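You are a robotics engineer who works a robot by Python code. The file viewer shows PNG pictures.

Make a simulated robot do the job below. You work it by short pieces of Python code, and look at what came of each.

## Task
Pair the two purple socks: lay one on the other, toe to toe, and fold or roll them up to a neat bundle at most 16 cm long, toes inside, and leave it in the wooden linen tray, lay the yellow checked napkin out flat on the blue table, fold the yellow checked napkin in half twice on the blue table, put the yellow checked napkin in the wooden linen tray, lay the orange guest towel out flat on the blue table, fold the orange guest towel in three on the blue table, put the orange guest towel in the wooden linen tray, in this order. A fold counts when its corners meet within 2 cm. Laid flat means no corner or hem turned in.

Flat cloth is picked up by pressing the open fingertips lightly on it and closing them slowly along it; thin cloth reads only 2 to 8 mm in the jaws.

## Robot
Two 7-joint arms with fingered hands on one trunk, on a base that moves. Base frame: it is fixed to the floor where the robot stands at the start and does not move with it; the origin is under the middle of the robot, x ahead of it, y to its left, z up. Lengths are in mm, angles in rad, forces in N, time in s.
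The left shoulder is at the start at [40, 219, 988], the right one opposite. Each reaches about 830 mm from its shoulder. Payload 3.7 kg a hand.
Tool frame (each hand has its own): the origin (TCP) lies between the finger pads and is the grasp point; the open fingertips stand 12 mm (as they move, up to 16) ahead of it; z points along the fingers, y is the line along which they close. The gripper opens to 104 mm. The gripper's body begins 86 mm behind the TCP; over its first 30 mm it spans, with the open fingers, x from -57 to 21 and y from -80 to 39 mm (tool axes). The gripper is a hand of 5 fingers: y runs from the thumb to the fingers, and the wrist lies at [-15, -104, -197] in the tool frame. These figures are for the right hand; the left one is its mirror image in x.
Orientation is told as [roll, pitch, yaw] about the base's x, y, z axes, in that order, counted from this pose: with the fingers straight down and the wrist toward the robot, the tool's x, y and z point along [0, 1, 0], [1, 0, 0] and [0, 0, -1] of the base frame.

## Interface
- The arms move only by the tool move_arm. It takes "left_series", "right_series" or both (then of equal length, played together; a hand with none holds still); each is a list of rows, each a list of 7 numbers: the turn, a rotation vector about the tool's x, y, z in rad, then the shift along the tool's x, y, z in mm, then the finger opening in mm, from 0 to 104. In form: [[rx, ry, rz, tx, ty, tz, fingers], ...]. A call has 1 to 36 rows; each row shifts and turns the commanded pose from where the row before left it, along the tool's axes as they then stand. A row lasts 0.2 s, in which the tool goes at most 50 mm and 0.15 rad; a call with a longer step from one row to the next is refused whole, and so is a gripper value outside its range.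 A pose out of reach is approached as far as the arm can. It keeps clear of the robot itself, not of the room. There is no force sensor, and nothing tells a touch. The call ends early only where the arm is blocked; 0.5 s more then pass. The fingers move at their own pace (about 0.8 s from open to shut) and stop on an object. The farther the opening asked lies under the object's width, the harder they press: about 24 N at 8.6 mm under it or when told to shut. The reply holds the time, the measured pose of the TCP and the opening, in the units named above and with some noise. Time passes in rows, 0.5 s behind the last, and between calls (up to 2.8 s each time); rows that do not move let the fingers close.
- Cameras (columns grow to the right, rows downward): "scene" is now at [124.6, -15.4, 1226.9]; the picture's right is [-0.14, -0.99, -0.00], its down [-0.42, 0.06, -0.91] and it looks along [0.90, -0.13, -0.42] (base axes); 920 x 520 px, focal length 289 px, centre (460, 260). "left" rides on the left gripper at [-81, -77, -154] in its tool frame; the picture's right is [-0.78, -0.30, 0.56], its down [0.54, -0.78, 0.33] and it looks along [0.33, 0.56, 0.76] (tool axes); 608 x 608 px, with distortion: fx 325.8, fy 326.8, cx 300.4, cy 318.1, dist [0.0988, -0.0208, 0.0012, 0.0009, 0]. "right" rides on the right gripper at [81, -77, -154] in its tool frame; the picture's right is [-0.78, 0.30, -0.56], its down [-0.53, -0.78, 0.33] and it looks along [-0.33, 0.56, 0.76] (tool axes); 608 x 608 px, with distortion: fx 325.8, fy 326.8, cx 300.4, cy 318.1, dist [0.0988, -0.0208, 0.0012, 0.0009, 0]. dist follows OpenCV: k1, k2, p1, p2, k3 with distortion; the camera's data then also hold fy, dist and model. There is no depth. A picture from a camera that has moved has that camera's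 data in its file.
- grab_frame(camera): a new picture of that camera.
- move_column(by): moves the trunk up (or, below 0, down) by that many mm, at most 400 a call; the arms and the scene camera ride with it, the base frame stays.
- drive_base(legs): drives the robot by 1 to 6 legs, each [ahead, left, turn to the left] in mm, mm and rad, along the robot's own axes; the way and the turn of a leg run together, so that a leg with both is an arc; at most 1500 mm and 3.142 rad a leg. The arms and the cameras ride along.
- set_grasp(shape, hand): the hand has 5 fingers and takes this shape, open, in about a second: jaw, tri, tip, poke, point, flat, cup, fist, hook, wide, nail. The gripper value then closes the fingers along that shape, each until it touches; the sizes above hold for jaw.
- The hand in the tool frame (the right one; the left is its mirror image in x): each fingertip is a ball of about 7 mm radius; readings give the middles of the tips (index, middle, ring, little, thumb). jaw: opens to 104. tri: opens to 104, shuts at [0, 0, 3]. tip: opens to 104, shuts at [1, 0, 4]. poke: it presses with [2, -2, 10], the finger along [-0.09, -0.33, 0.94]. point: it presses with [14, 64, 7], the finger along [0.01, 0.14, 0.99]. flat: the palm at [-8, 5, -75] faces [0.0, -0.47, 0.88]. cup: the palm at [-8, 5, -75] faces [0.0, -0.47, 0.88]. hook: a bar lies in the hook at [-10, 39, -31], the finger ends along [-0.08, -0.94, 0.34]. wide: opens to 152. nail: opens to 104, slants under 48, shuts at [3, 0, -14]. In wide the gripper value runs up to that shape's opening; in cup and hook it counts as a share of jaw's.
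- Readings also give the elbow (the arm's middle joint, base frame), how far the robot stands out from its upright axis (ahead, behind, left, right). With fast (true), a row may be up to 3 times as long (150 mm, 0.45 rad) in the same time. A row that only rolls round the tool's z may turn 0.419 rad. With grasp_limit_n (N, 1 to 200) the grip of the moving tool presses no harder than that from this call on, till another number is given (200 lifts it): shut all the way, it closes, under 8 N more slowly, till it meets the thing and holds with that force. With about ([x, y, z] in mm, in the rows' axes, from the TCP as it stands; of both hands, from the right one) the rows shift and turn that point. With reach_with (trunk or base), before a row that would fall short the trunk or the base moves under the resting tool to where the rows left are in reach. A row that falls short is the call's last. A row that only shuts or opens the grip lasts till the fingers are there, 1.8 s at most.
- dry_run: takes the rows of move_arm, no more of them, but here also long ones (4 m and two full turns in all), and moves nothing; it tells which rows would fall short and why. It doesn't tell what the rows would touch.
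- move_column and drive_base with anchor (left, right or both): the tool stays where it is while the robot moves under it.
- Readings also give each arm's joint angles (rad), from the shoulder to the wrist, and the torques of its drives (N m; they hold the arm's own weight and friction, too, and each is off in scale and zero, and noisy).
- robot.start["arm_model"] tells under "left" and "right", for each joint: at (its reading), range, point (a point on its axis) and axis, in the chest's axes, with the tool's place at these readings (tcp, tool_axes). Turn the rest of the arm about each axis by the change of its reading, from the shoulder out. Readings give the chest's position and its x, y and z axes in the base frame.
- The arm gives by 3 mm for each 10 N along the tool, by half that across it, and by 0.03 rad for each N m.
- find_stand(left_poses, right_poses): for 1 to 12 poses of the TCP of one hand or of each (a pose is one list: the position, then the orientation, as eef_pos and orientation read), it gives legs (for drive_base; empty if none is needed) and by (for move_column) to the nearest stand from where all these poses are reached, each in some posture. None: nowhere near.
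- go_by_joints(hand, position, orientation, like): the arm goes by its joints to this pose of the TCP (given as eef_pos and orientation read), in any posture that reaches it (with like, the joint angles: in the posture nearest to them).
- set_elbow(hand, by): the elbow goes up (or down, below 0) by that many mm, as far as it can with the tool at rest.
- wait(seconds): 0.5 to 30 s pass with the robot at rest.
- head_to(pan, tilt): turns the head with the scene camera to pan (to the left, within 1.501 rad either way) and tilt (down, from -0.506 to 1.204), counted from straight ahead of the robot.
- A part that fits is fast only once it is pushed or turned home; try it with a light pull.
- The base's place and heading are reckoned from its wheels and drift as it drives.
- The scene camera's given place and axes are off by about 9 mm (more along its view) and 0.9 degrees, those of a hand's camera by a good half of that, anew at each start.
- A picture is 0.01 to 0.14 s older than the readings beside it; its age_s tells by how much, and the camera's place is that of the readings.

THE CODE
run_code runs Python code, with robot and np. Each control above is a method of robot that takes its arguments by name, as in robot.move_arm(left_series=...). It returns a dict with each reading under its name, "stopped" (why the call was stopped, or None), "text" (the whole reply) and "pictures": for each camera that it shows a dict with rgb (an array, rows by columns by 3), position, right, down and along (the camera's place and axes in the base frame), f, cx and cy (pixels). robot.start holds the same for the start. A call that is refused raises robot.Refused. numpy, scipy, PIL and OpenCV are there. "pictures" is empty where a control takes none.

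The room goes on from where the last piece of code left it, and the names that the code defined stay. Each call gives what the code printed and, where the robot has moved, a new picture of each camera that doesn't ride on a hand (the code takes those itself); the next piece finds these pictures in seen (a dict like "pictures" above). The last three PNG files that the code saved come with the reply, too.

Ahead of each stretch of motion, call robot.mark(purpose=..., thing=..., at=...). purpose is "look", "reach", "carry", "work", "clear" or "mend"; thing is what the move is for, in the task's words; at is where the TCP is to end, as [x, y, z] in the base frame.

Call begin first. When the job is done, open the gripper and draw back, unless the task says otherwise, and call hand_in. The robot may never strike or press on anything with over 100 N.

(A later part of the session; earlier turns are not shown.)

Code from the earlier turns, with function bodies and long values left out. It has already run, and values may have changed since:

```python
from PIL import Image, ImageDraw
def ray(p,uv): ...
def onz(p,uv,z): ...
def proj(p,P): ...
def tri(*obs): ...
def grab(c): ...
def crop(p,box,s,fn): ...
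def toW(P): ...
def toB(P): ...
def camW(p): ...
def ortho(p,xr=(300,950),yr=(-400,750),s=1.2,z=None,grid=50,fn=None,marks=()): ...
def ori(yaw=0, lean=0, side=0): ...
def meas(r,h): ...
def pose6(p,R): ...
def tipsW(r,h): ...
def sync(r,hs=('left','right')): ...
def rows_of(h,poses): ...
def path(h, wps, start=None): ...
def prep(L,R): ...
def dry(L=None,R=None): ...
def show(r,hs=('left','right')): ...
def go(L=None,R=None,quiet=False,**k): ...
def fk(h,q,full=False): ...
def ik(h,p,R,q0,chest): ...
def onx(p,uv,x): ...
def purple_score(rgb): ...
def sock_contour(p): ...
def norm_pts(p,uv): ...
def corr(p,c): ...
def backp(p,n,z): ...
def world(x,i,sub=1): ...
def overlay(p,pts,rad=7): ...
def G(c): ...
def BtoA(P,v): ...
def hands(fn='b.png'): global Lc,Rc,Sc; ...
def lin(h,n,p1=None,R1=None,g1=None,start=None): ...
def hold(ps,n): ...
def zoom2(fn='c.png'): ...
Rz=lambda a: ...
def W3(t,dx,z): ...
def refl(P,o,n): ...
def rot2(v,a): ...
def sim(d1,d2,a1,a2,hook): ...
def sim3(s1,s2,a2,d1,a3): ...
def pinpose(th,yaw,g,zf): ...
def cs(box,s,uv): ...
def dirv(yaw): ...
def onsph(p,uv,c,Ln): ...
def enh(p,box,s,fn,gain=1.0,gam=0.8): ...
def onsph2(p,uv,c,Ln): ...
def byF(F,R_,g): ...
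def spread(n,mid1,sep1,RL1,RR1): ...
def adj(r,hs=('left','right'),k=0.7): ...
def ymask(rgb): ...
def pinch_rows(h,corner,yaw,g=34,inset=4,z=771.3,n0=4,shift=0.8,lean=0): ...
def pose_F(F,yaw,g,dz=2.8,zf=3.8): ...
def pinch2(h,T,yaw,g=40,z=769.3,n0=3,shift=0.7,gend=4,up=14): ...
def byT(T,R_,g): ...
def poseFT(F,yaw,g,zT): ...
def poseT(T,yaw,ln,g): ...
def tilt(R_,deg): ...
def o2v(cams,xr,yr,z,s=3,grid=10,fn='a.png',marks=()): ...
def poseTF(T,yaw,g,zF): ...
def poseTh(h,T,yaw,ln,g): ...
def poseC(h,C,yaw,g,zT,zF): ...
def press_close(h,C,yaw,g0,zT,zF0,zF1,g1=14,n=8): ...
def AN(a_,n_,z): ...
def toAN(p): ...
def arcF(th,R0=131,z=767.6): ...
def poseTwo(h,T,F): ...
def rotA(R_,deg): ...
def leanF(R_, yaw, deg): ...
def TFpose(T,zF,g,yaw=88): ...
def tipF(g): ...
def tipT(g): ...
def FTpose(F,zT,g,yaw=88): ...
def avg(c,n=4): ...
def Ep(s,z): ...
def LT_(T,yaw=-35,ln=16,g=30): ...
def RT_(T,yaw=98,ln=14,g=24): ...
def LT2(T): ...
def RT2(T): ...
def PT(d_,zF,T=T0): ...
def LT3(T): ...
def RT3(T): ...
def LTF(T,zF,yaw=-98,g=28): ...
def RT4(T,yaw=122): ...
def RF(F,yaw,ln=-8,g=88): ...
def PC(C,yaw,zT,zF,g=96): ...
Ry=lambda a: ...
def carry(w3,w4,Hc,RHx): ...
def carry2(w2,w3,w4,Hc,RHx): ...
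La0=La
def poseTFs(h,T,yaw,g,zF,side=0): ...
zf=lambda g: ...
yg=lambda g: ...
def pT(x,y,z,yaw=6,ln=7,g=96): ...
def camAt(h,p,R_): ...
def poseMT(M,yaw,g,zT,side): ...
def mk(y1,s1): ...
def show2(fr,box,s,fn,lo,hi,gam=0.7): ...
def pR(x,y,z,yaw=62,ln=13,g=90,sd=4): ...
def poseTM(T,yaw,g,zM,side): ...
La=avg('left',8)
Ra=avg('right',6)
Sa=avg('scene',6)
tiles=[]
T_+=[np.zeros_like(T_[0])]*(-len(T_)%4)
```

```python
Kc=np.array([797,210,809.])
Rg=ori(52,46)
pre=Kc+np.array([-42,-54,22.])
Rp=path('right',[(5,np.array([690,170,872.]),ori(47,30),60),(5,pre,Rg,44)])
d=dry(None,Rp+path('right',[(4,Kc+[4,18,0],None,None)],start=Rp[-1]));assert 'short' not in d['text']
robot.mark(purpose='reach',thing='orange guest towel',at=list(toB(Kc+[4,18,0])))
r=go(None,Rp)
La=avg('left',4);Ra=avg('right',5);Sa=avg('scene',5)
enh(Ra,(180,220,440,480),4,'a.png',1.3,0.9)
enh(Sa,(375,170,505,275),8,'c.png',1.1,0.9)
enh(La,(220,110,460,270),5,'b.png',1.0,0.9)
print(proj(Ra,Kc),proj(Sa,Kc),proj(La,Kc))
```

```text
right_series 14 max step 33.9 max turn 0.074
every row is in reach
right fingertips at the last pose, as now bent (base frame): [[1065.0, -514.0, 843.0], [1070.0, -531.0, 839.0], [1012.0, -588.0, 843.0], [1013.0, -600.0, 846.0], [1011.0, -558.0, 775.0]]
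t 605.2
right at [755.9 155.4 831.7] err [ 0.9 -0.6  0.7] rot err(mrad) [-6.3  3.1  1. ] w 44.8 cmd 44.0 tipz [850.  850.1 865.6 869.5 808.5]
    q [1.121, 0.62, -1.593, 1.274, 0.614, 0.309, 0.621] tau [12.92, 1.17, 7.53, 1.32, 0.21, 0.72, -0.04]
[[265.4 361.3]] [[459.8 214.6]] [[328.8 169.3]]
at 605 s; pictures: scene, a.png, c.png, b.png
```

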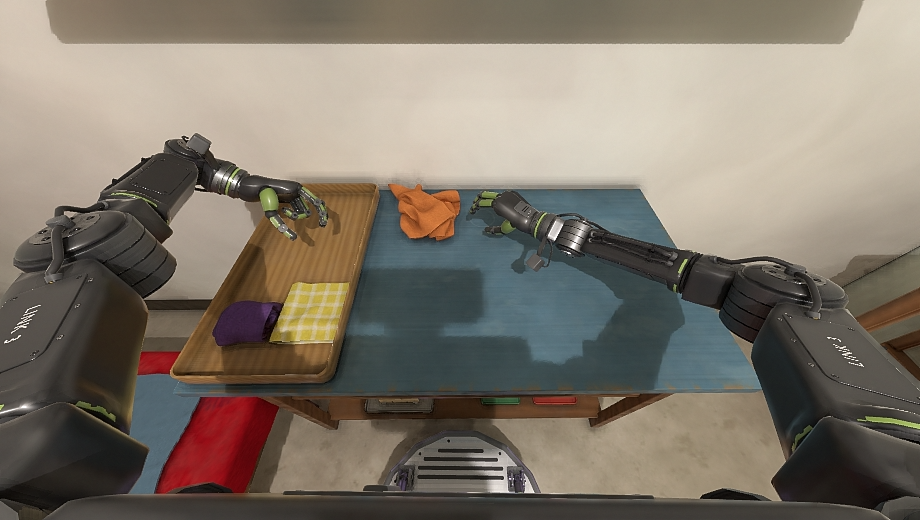

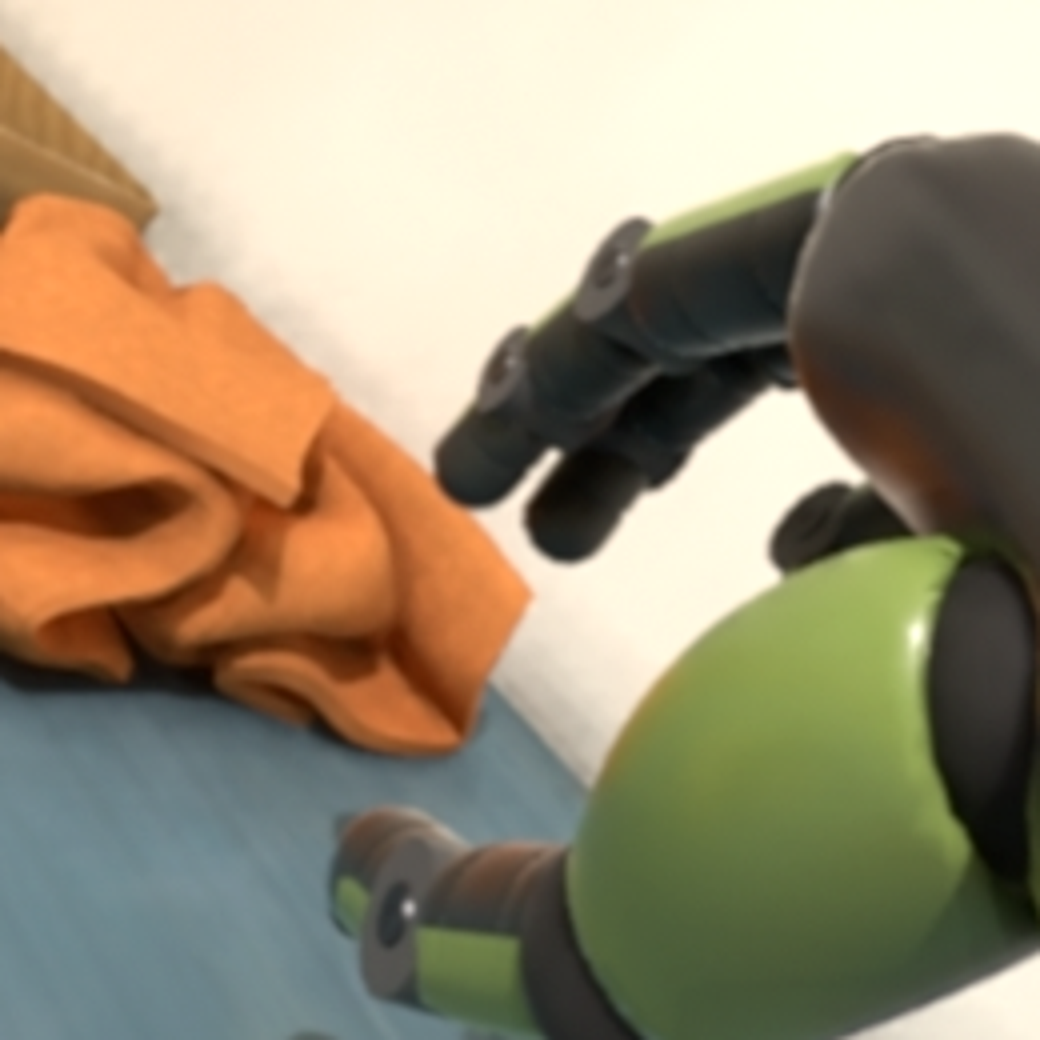

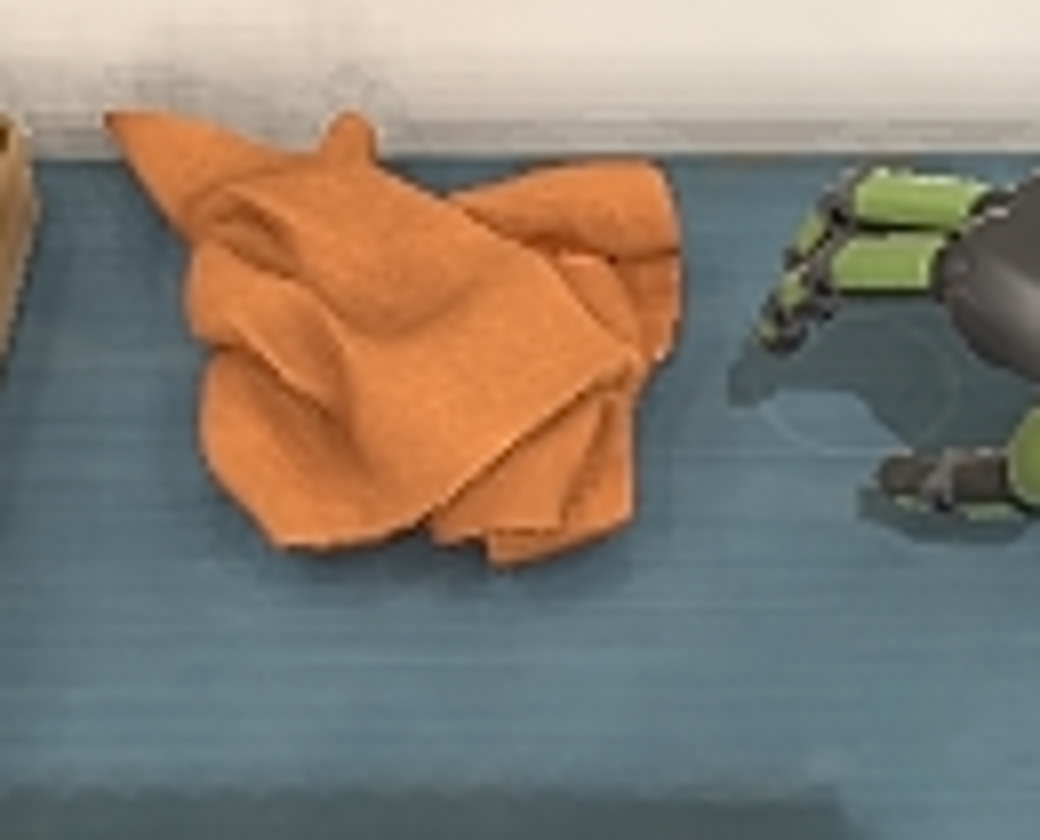

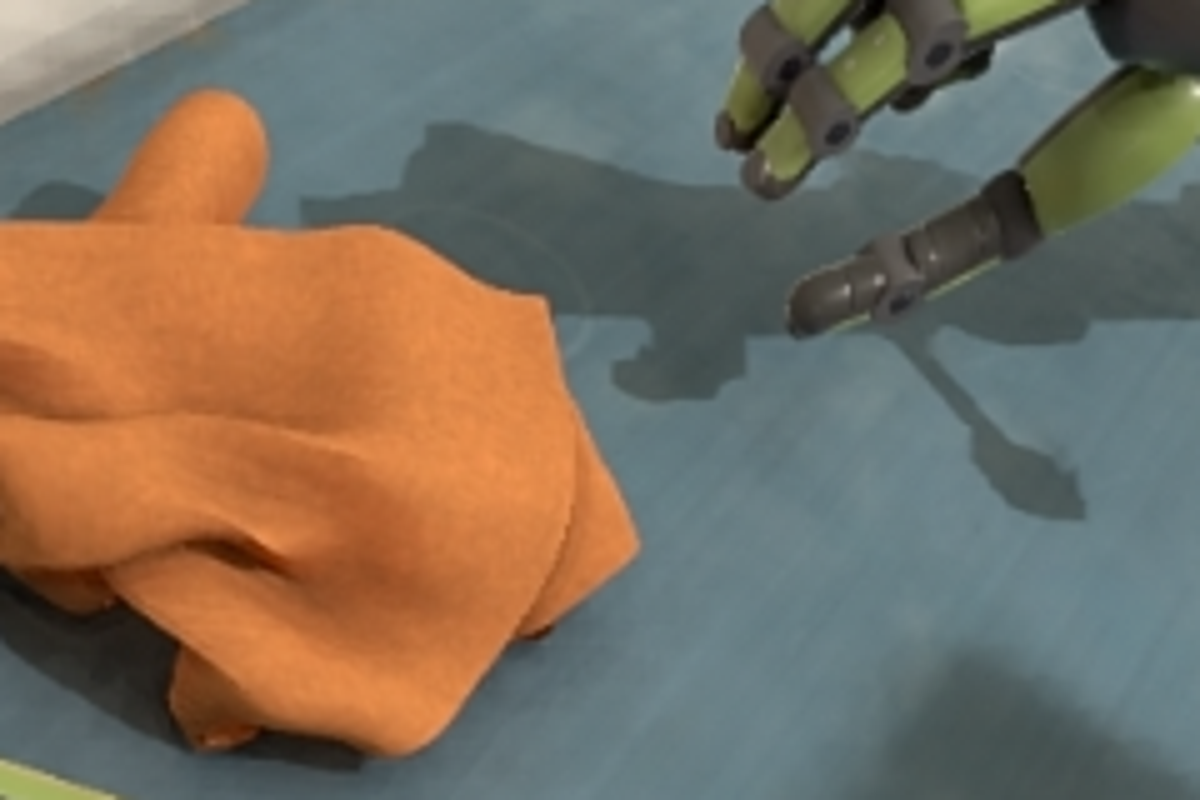

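```python
br,bs,bl=(180,220),(375,170),(220,110)
Kc,e=tri((Ra,cs(br,4,(288,506))),(Sa,cs(bs,8,(630,353))),(La,cs(bl,5,(545,297))));print('corner',Kc,e)
print('far hem',tri((Ra,cs(br,4,(333,400))),(Sa,cs(bs,8,(545,255))),(La,cs(bl,5,(385,227)))))
# near hem: intersect Ra curve with La rays
def curve_tri(c1,uv,c2,pl):
    best=None
    for a,b in zip(pl[:-1],pl[1:]):
        for t in np.linspace(0,1,25):
            X,e=tri((c1,uv),(c2,np.array(a)*(1-t)+np.array(b)*t))
            if best is None or e[0]<best[1]: best=(X,e[0])
    return best
nh=[cs(br,4,u) for u in [(288,506),(200,455),(100,392),(0,348)]]
for u in [(558,350),(574,420),(570,520)]: print('near hem',curve_tri(La,cs(bl,5,u),Ra,nh))
print('fold A tip',tri((Ra,cs(br,4,(240,520))),(Sa,cs(bs,8,(612,400)))))
print('fold B',tri((Ra,cs(br,4,(392,570))),(Sa,cs(bs,8,(638,345)))))
print(tipsW(r,'right'))
```

```text
corner [791.9 224.1 814.2] [3.4, 1.6, 3.1]
far hem (array([825.5, 254.7, 825.5]), [3.1, 1.2, 2.0])
near hem (array([781.9, 229.3, 811.2]), 0.1)
near hem (array([765.8, 246.9, 809.8]), 0.1)
near hem (array([750.7, 269.9, 803.5]), 1.2)
fold A tip (array([787.2, 230.5, 801.4]), [2.1, 2.1])
fold B (array([817.4, 219.2, 803.2]), [7.3, 7.3])
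[[762.8 179.4 850. ]
 [777.3 168.4 850.1]
 [747.7 105.1 865.6]
 [753.3  94.4 869.5]
 [744.2 140.6 808.5]]
at 605 s; pictures: none, as the robot has not moved
```

```python
Rg=ori(56,55)
def pTh(T,g,R_=None):
    R_=Rg if R_ is None else R_
    return np.array(T,float)-R_@tipT(g),R_,g
Rp=path('right',[(4,)+tuple(pTh((792,204,803),36)),(4,)+tuple(pTh((795,241,806.5),36))])
Rp+=[pTh((795,241.5,807+i*0.6),g) for i,g in enumerate((28,20,12,4,0,0))]
d=dry(None,Rp);assert 'short' not in d['text']
r=go(None,Rp)
La=avg('left',4);Ra=avg('right',5);Sa=avg('scene',3)
enh(Ra,(180,220,440,480),4,'a.png',1.3,0.9)
enh(La,(220,110,460,270),5,'b.png',1.0,0.9)
```

```text
right_series 14 max step 21.5 max turn 0.043
every row is in reach
right fingertips at the last pose, as now bent (base frame): [[1046.0, -508.0, 839.0], [1057.0, -522.0, 840.0], [1011.0, -577.0, 844.0], [1013.0, -589.0, 847.0], [1024.0, -536.0, 791.0]]
t 608.5
right at [798.  241.1 817.4] err [ 2.1 -0.8 -0.6] rot err(mrad) [-7.4  1.5 -0.5] w 1.1 cmd 0 tipz [819.  820.1 844.1 846.7 807.5]
    q [1.082, 0.23, -1.597, 0.721, 0.564, 0.628, 0.682] tau [15.37, -0.09, 5.27, 1.41, 0.41, 0.81, 0.11]
at 609 s; pictures: scene, a.png, b.png
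```

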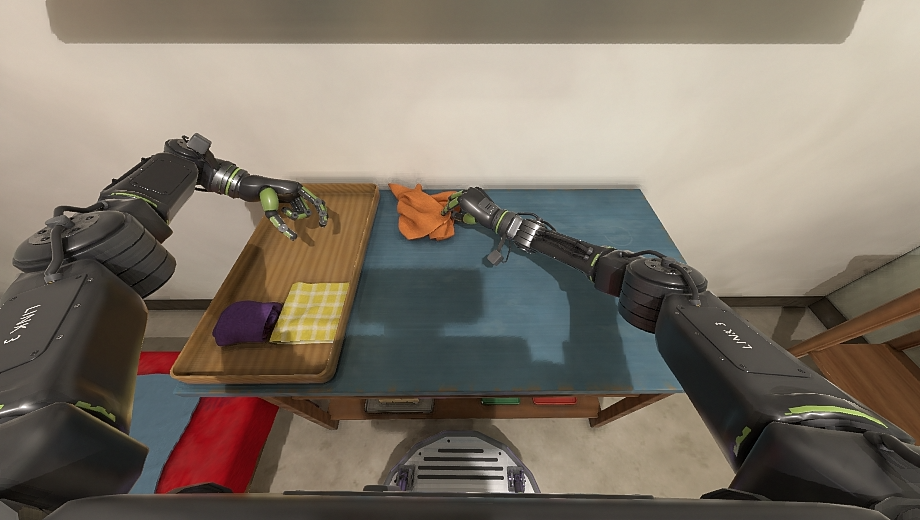

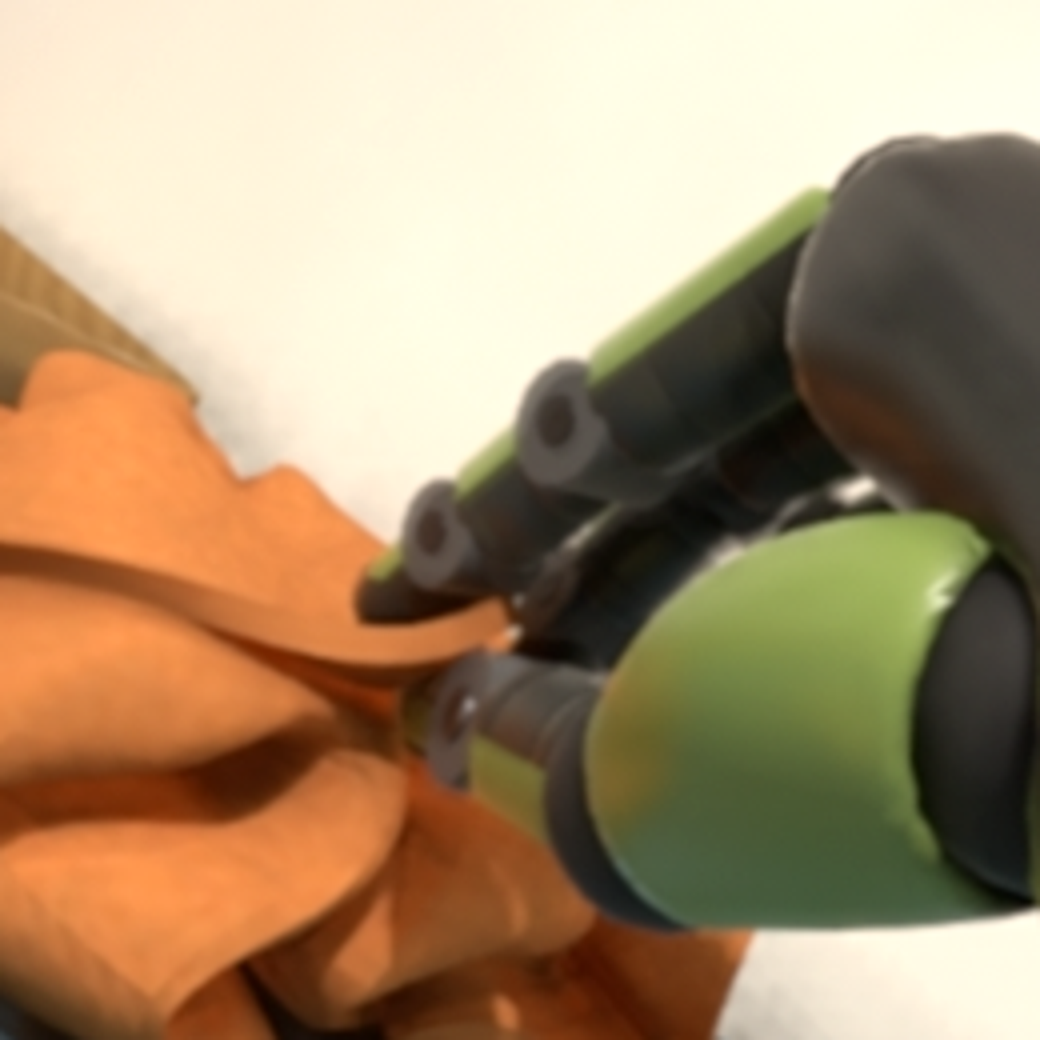

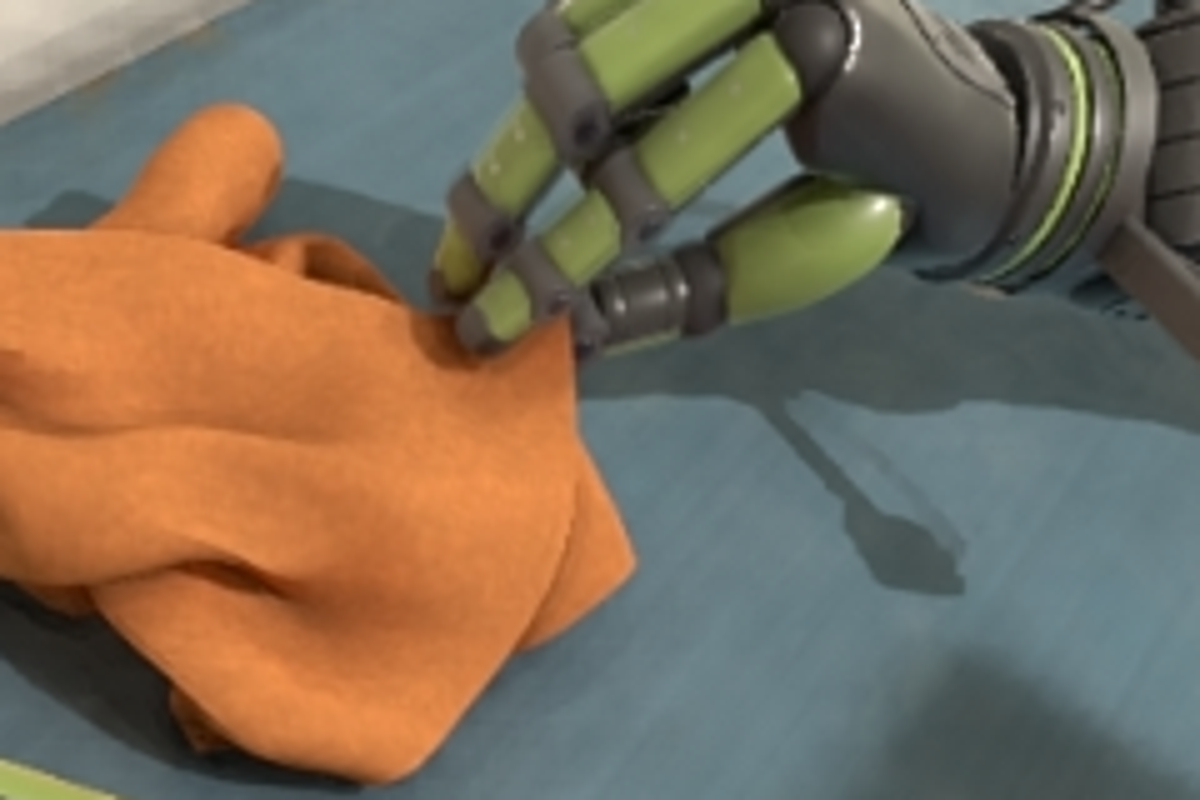

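```python
Rh=path('right',[(5,(775,215,915),ori(54,55),0),(6,(670,165,1065),ori(48,55),0),(7,(545,130,1215),ori(45,55),0)])
for via in [ori(-45,5,-25),ori(-45,15,-20)]:
    L=path('left',[(7,(600,520,915),via,50),(11,(500,430,960),ori(-55,55),50)])
    d=dry(L,Rh)
    if 'short' not in d['text']: break
assert 'short' not in d['text']
robot.mark(purpose='carry',thing='orange guest towel',at=list(toB(Rh[-1][0])))
r=go(L,Rh)
hands()
```

```text
left_series 18 max step 15.9 max turn 0.086
right_series 18 max step 34.7 max turn 0.017
every row is in reach
left fingertips at the last pose, as now bent (base frame): [[812.0, -281.0, 978.0], [828.0, -276.0, 979.0], [823.0, -203.0, 981.0], [832.0, -194.0, 984.0], [810.0, -242.0, 926.0]]
right fingertips at the last pose, as now bent (base frame): [[762.0, -537.0, 1215.0], [766.0, -560.0, 1212.0], [726.0, -596.0, 1244.0], [726.0, -608.0, 1247.0], [762.0, -551.0, 1209.0]]
t 615.2
left at [499.  423.7 954.7] err [-1.  -6.3 -5.3] rot err(mrad) [ 12.7 -18.4  22.9] w 49.0 cmd 50.0 tipz [978.1 979.1 980.9 984.4 926. ]
    q [-0.379, 0.686, 0.429, 2.187, 2.135, -0.869, -1.164] tau [3.07, 8.24, 3.84, 4.13, 0.68, 0.36, 0.13]
right at [ 548.3  130.5 1215.1] err [3.3 0.5 0.1] rot err(mrad) [-3.9  3.1  1.8] w 0.0 cmd 0.0 tipz [1215.5 1211.4 1249.6 1250.9 1208.7]
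    q [1.312, 1.031, -0.726, 2.405, 0.949, -0.77, 0.841] tau [7.55, 1.06, 6.4, -2.21, -0.85, 0.84, 0.02]
at 616 s; pictures: scene, b.png
```

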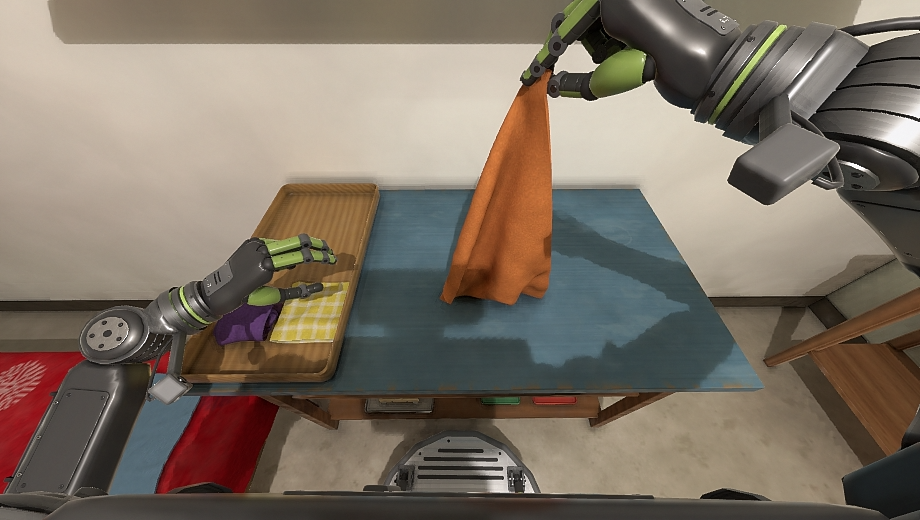

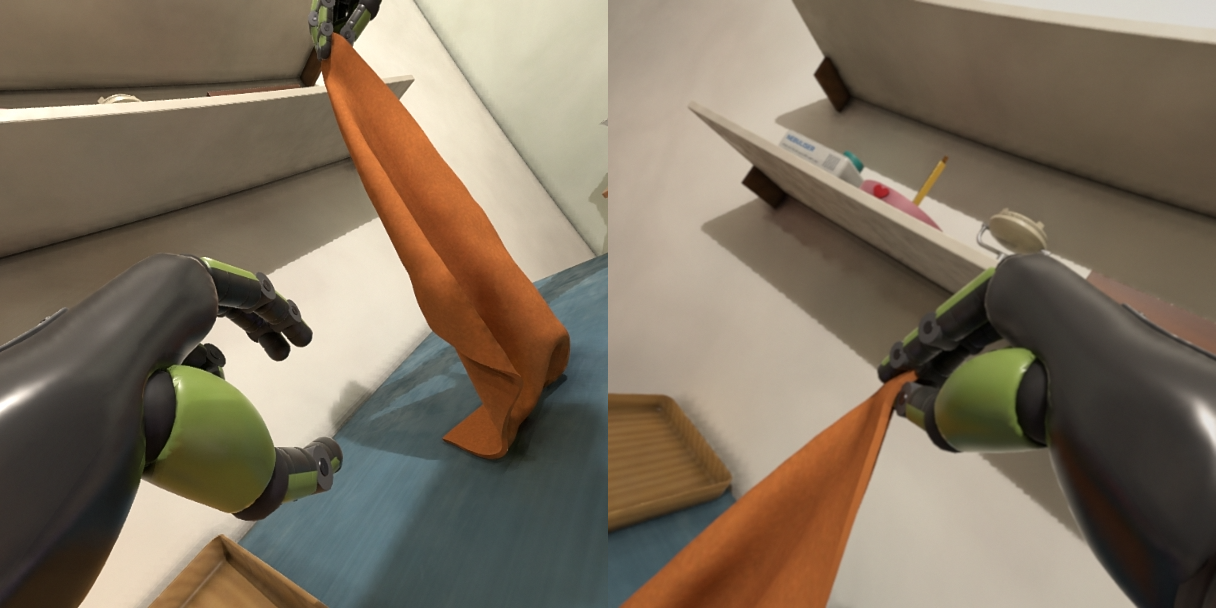

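```python
La=avg('left',8);Sa=avg('scene',8)
enh(La,(380,230,590,480),4,'a.png',1.5,0.8)
enh(Sa,(430,150,570,320),6,'c.png',1.3,0.85)
enh(La,(290,20,520,300),4,'b.png',1.5,0.8)
```

```text
at 617 s; pictures: a.png, c.png, b.png
```

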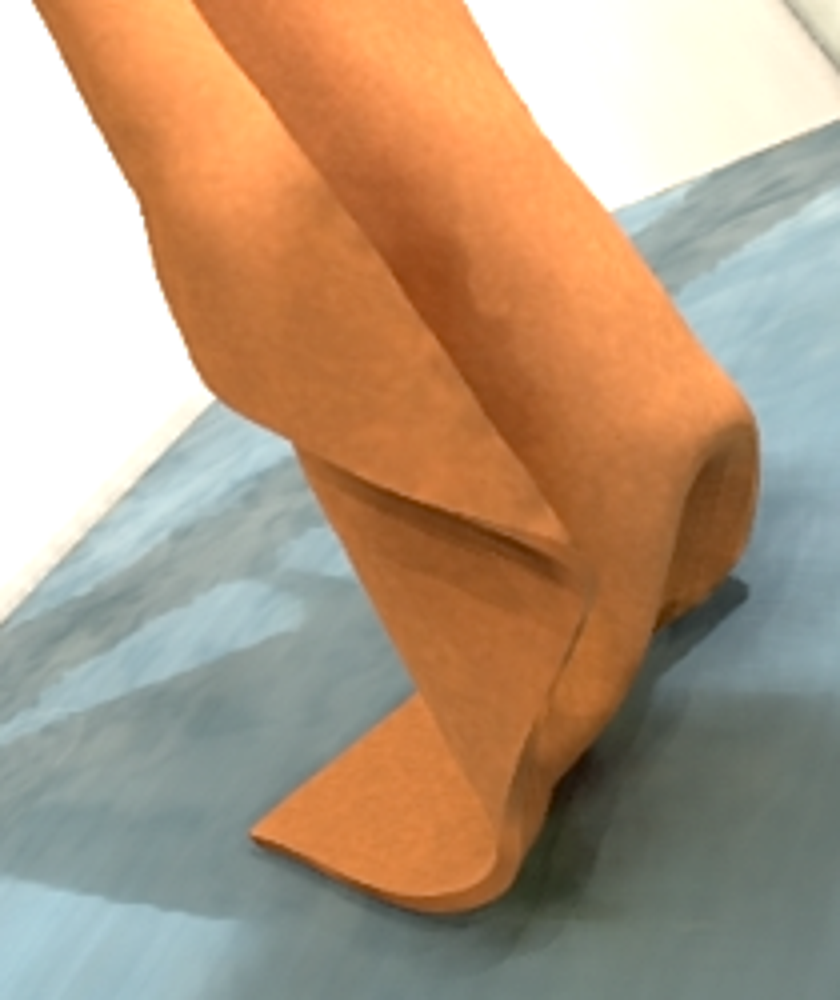

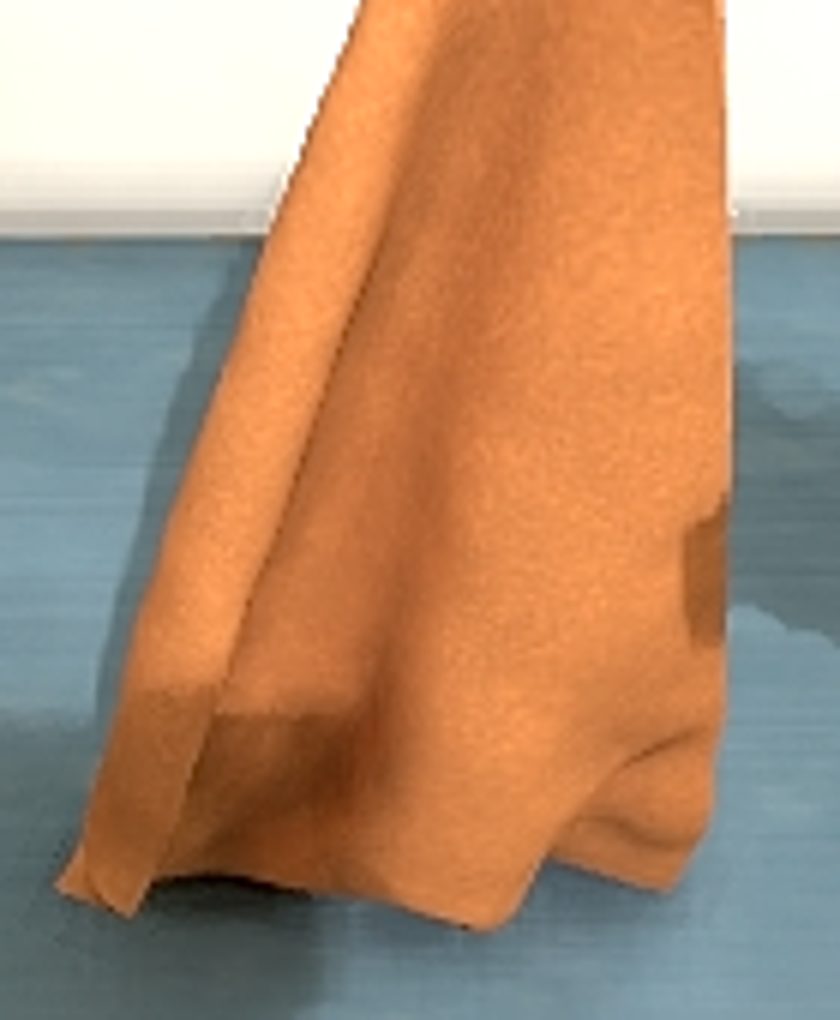

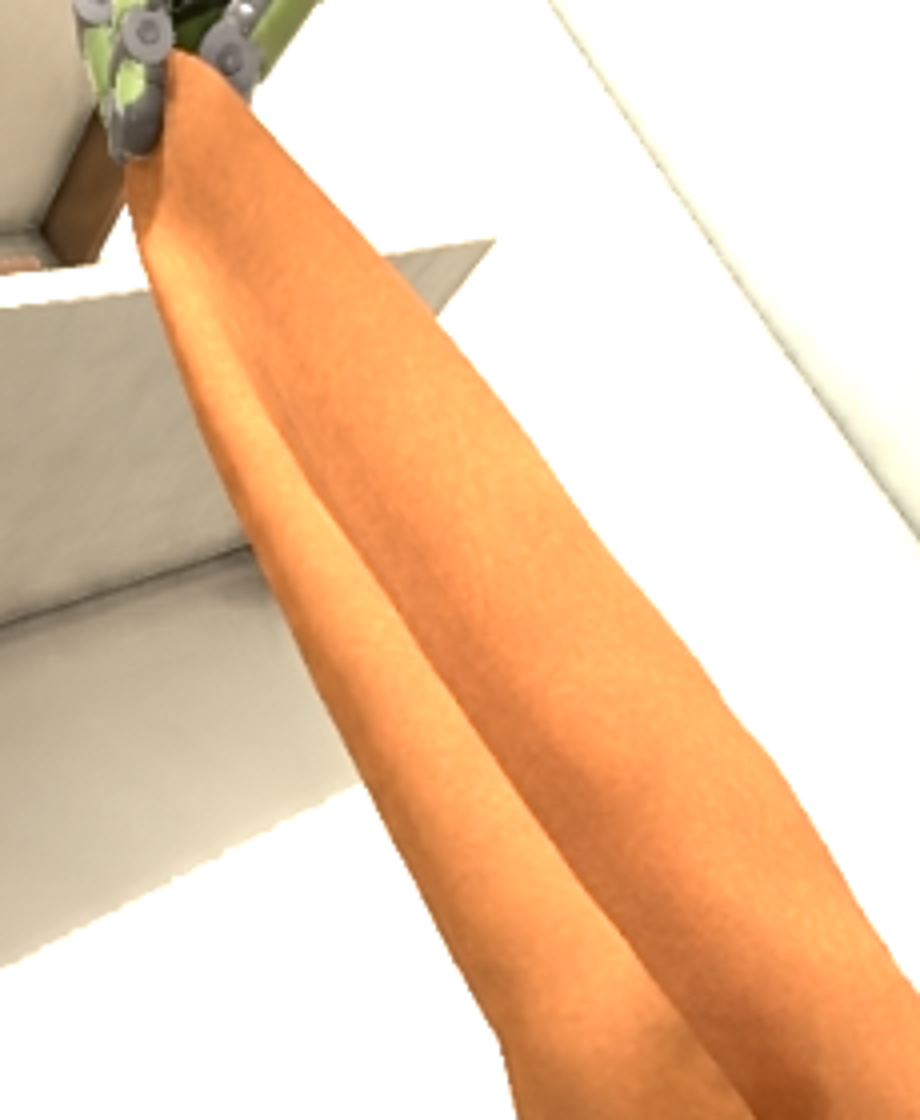

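```python
bl,bs=(380,230),(430,150)
Pr=meas(r,'right')[0];print(Pr)
for k,l_,s_ in [('flap tip',(575,555),(135,915)),('table corner',(250,835),(55,888)),('bulge',(745,405),(485,932))]:
    X,e=tri((La,cs(bl,4,l_)),(Sa,cs(bs,6,s_)));print(k,X,e,np.linalg.norm(X-Pr))
ol=[cs(bs,6,u) for u in [(360,0),(270,235),(175,505),(140,610),(85,860)]]
for u in [(35,0),(142,205),(160,280),(210,390),(295,440)]:
    X,e=curve_tri(La,cs(bl,4,u),Sa,ol);print(u,X,e,np.linalg.norm(X-Pr))
print(La['position'])
```

```text
[ 548.3  130.5 1215.1]
flap tip [515.2 221.4 842.1] [0.9, 0.9] 385.34711511580514
table corner [575.  263.6 801.6] [25.9, 25.9] 435.18337379189535
bulge [524.3 105.2 817.1] [0.6, 0.6] 399.57272369139577
(35, 0) [ 556.3  202.  1015.2] 0.3 212.42235929743507
(142, 205) [555.  216.4 955.8] 0.0 273.3081516393313
(160, 280) [561.4 219.4 937. ] 0.2 292.2942118314383
(210, 390) [565.9 223.4 906.6] 0.1 322.6478553896219
(295, 440) [550.8 228.2 888.9] 0.1 340.5679376644995
[341.2 502.9 983.8]
at 617 s; pictures: none, as the robot has not moved
```

```python
sync(r,['left']) if False else None
for yw,ln,P in [(5,65,(555,130,1365)),(15,65,(555,130,1365)),(15,75,(555,120,1360)),(25,70,(550,120,1360))]:
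    Rh=path('right',[(9,P,ori(yw,ln),0)])
    d=dry(None,Rh);print(yw,ln,'short' in d['text'])
    if 'short' not in d['text']: break
```

```text
right_series 9 max step 21.2 max turn 0.080
every row is in reach
right fingertips at the last pose, as now bent (base frame): [[780.0, -544.0, 1366.0], [770.0, -563.0, 1361.0], [707.0, -562.0, 1390.0], [699.0, -573.0, 1390.0], [773.0, -554.0, 1359.0]]
5 65 False
at 617 s; pictures: scene
```

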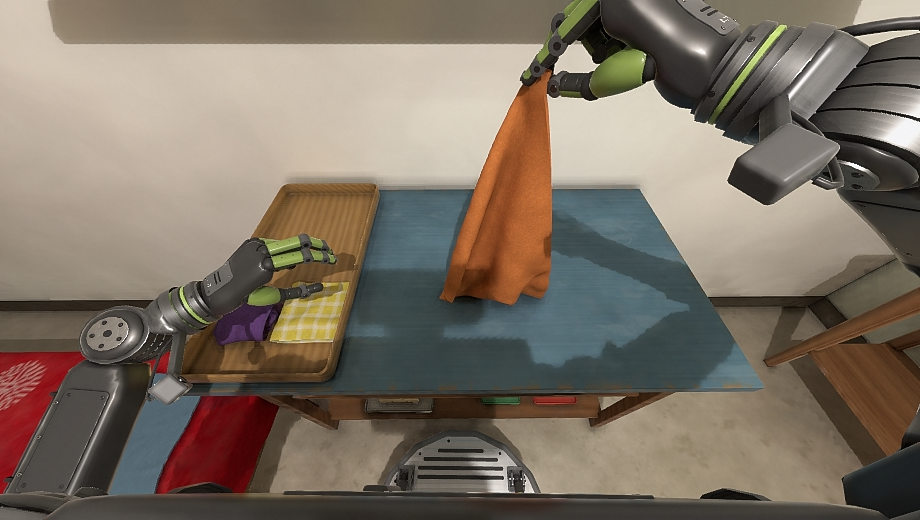

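```python
robot.mark(purpose='carry',thing='orange guest towel',at=list(toB(Rh[-1][0])))
r=go(None,Rh)
hands()
La=avg('left',4);Sa=avg('scene',4)
enh(La,(340,130,600,470),3,'a.png',1.5,0.8)
enh(Sa,(400,90,620,330),4,'c.png',1.3,0.85)
```

```text
t 619.8
right at [ 556.7  132.1 1365.3] err [1.7 2.1 0.3] rot err(mrad) [-3.3 -0.8  3.5] w 0.0 cmd 0.0 tipz [1366.6 1361.5 1389.4 1389.6 1359.2]
    q [1.937, 0.492, -0.932, 2.232, 0.478, -1.812, 1.131] tau [8.61, 0.22, 5.42, -2.62, -1.21, 0.49, 0.03]
at 622 s; pictures: scene, b.png, a.png, c.png
```

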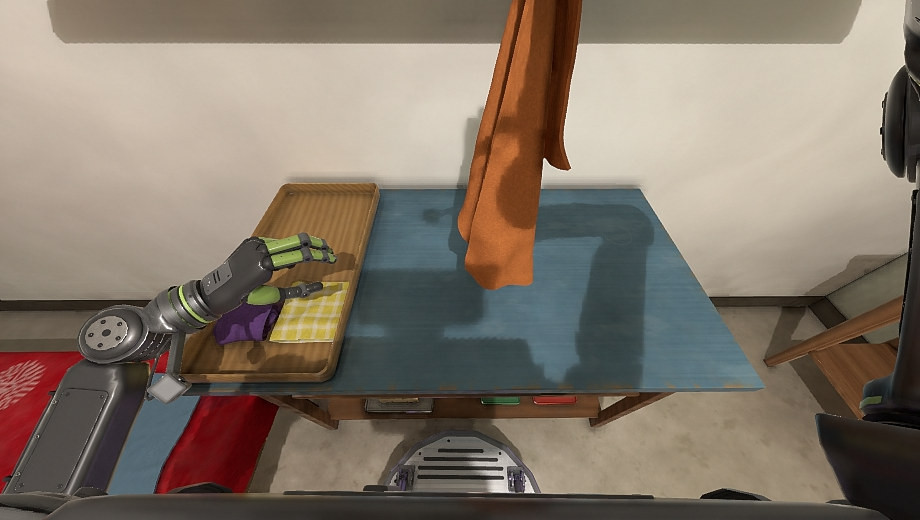

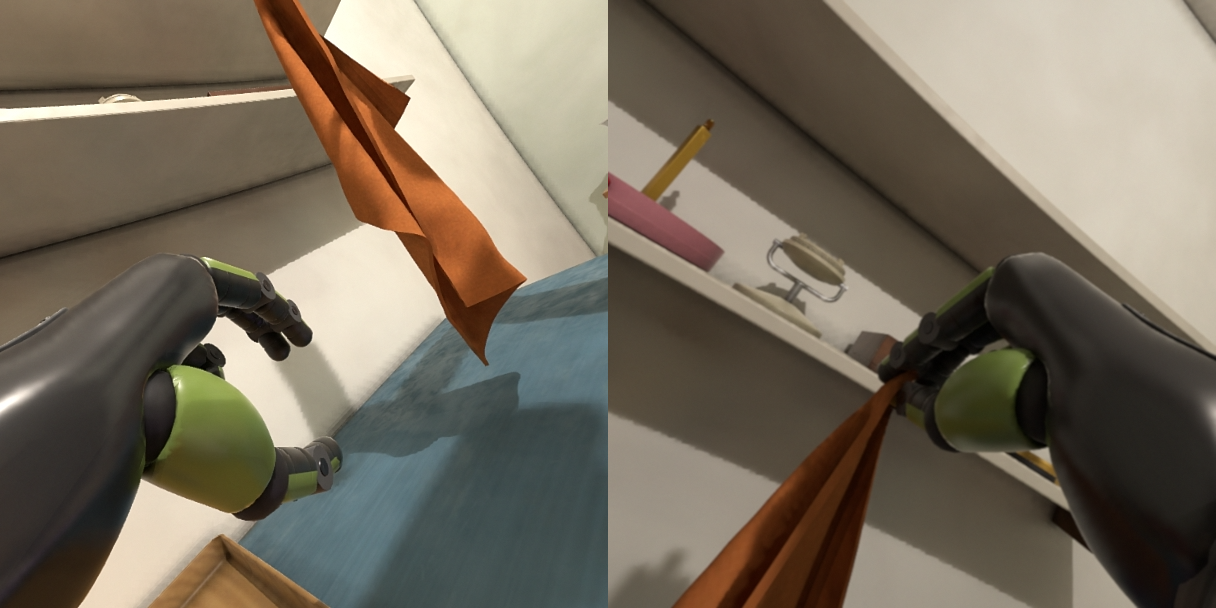

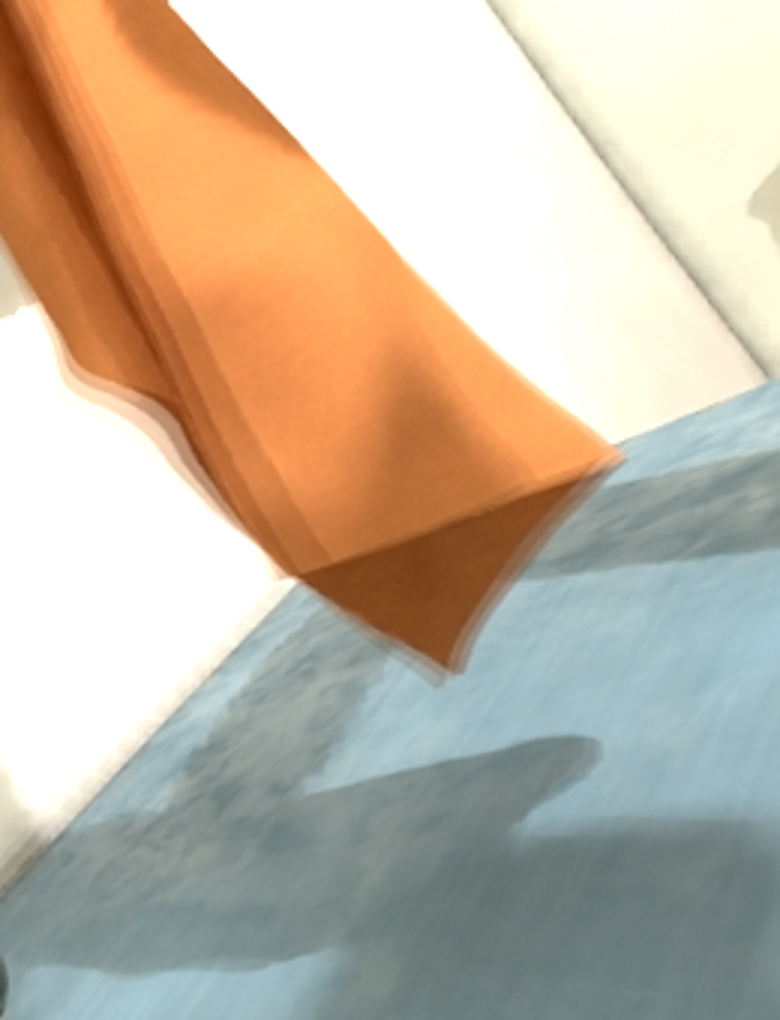

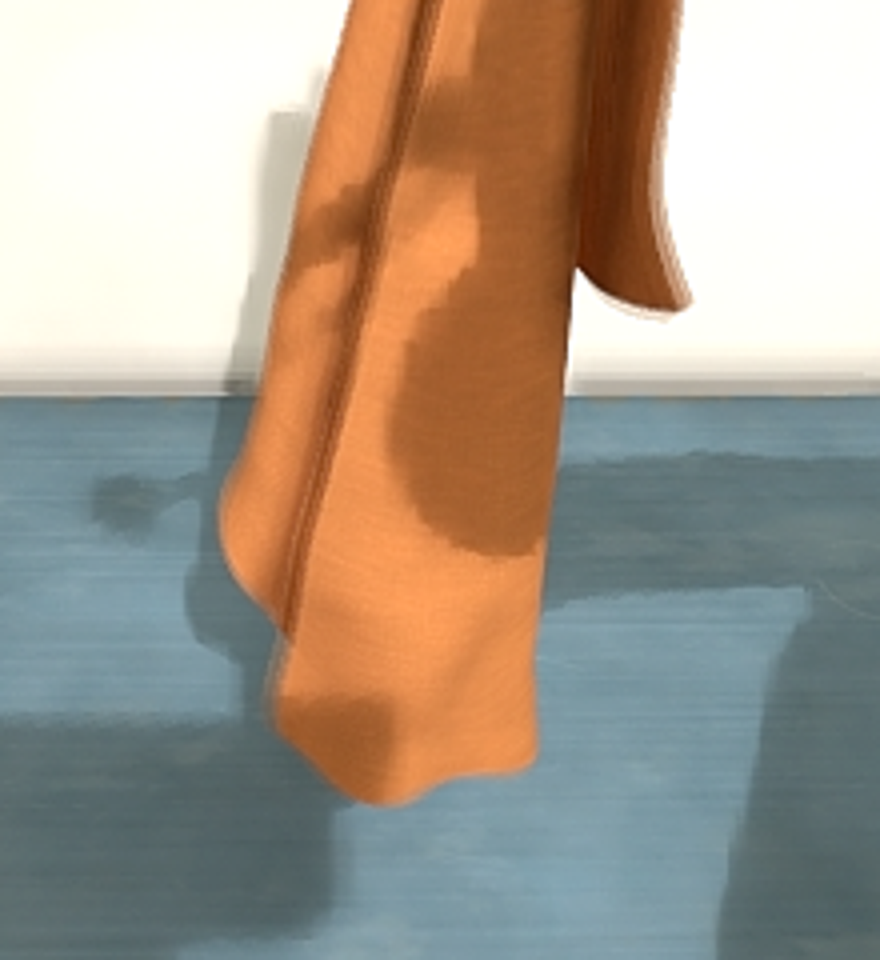

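```python
La=avg('left',3);Sa=avg('scene',3)
enh(La,(340,130,600,400),4,'a.png',1.4,0.8)
enh(Sa,(430,120,600,310),5,'c.png',1.3,0.85)
print(La.get('age_s'))
```

```text
0.043
at 625 s; pictures: a.png, c.png
```

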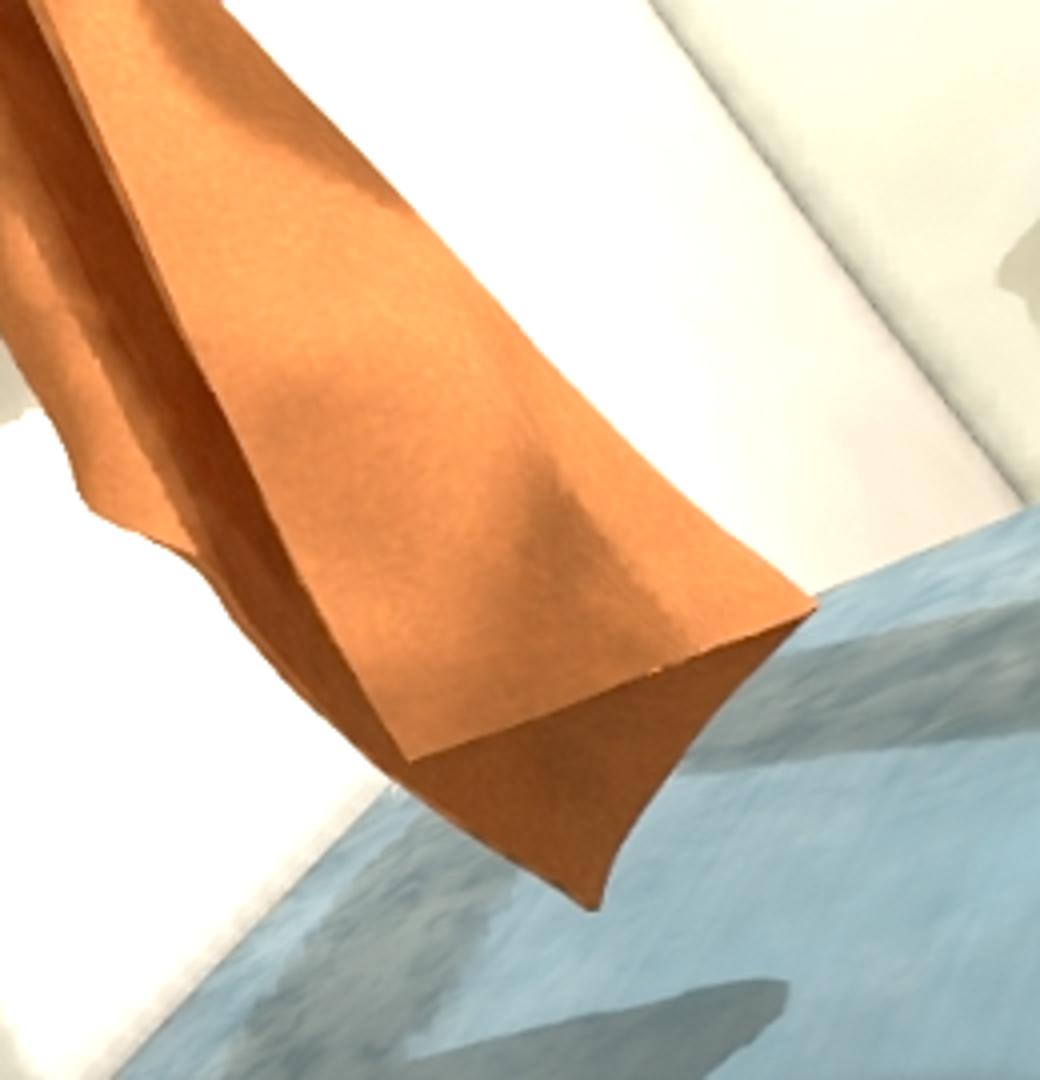

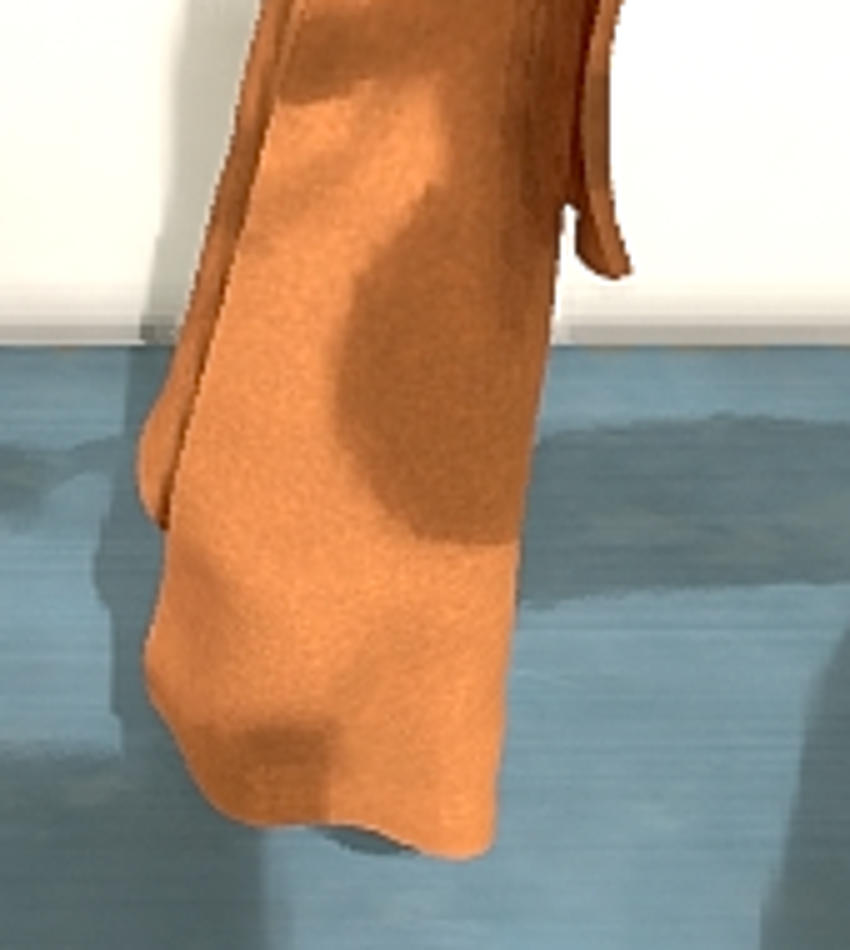

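```python
Lp_=La
La=avg('left',3);Sa=avg('scene',3)
enh(La,(340,130,600,400),4,'a.png',1.4,0.8)
enh(Sa,(430,120,600,310),5,'c.png',1.3,0.85)
```

```text
at 625 s; pictures: a.png, c.png
```

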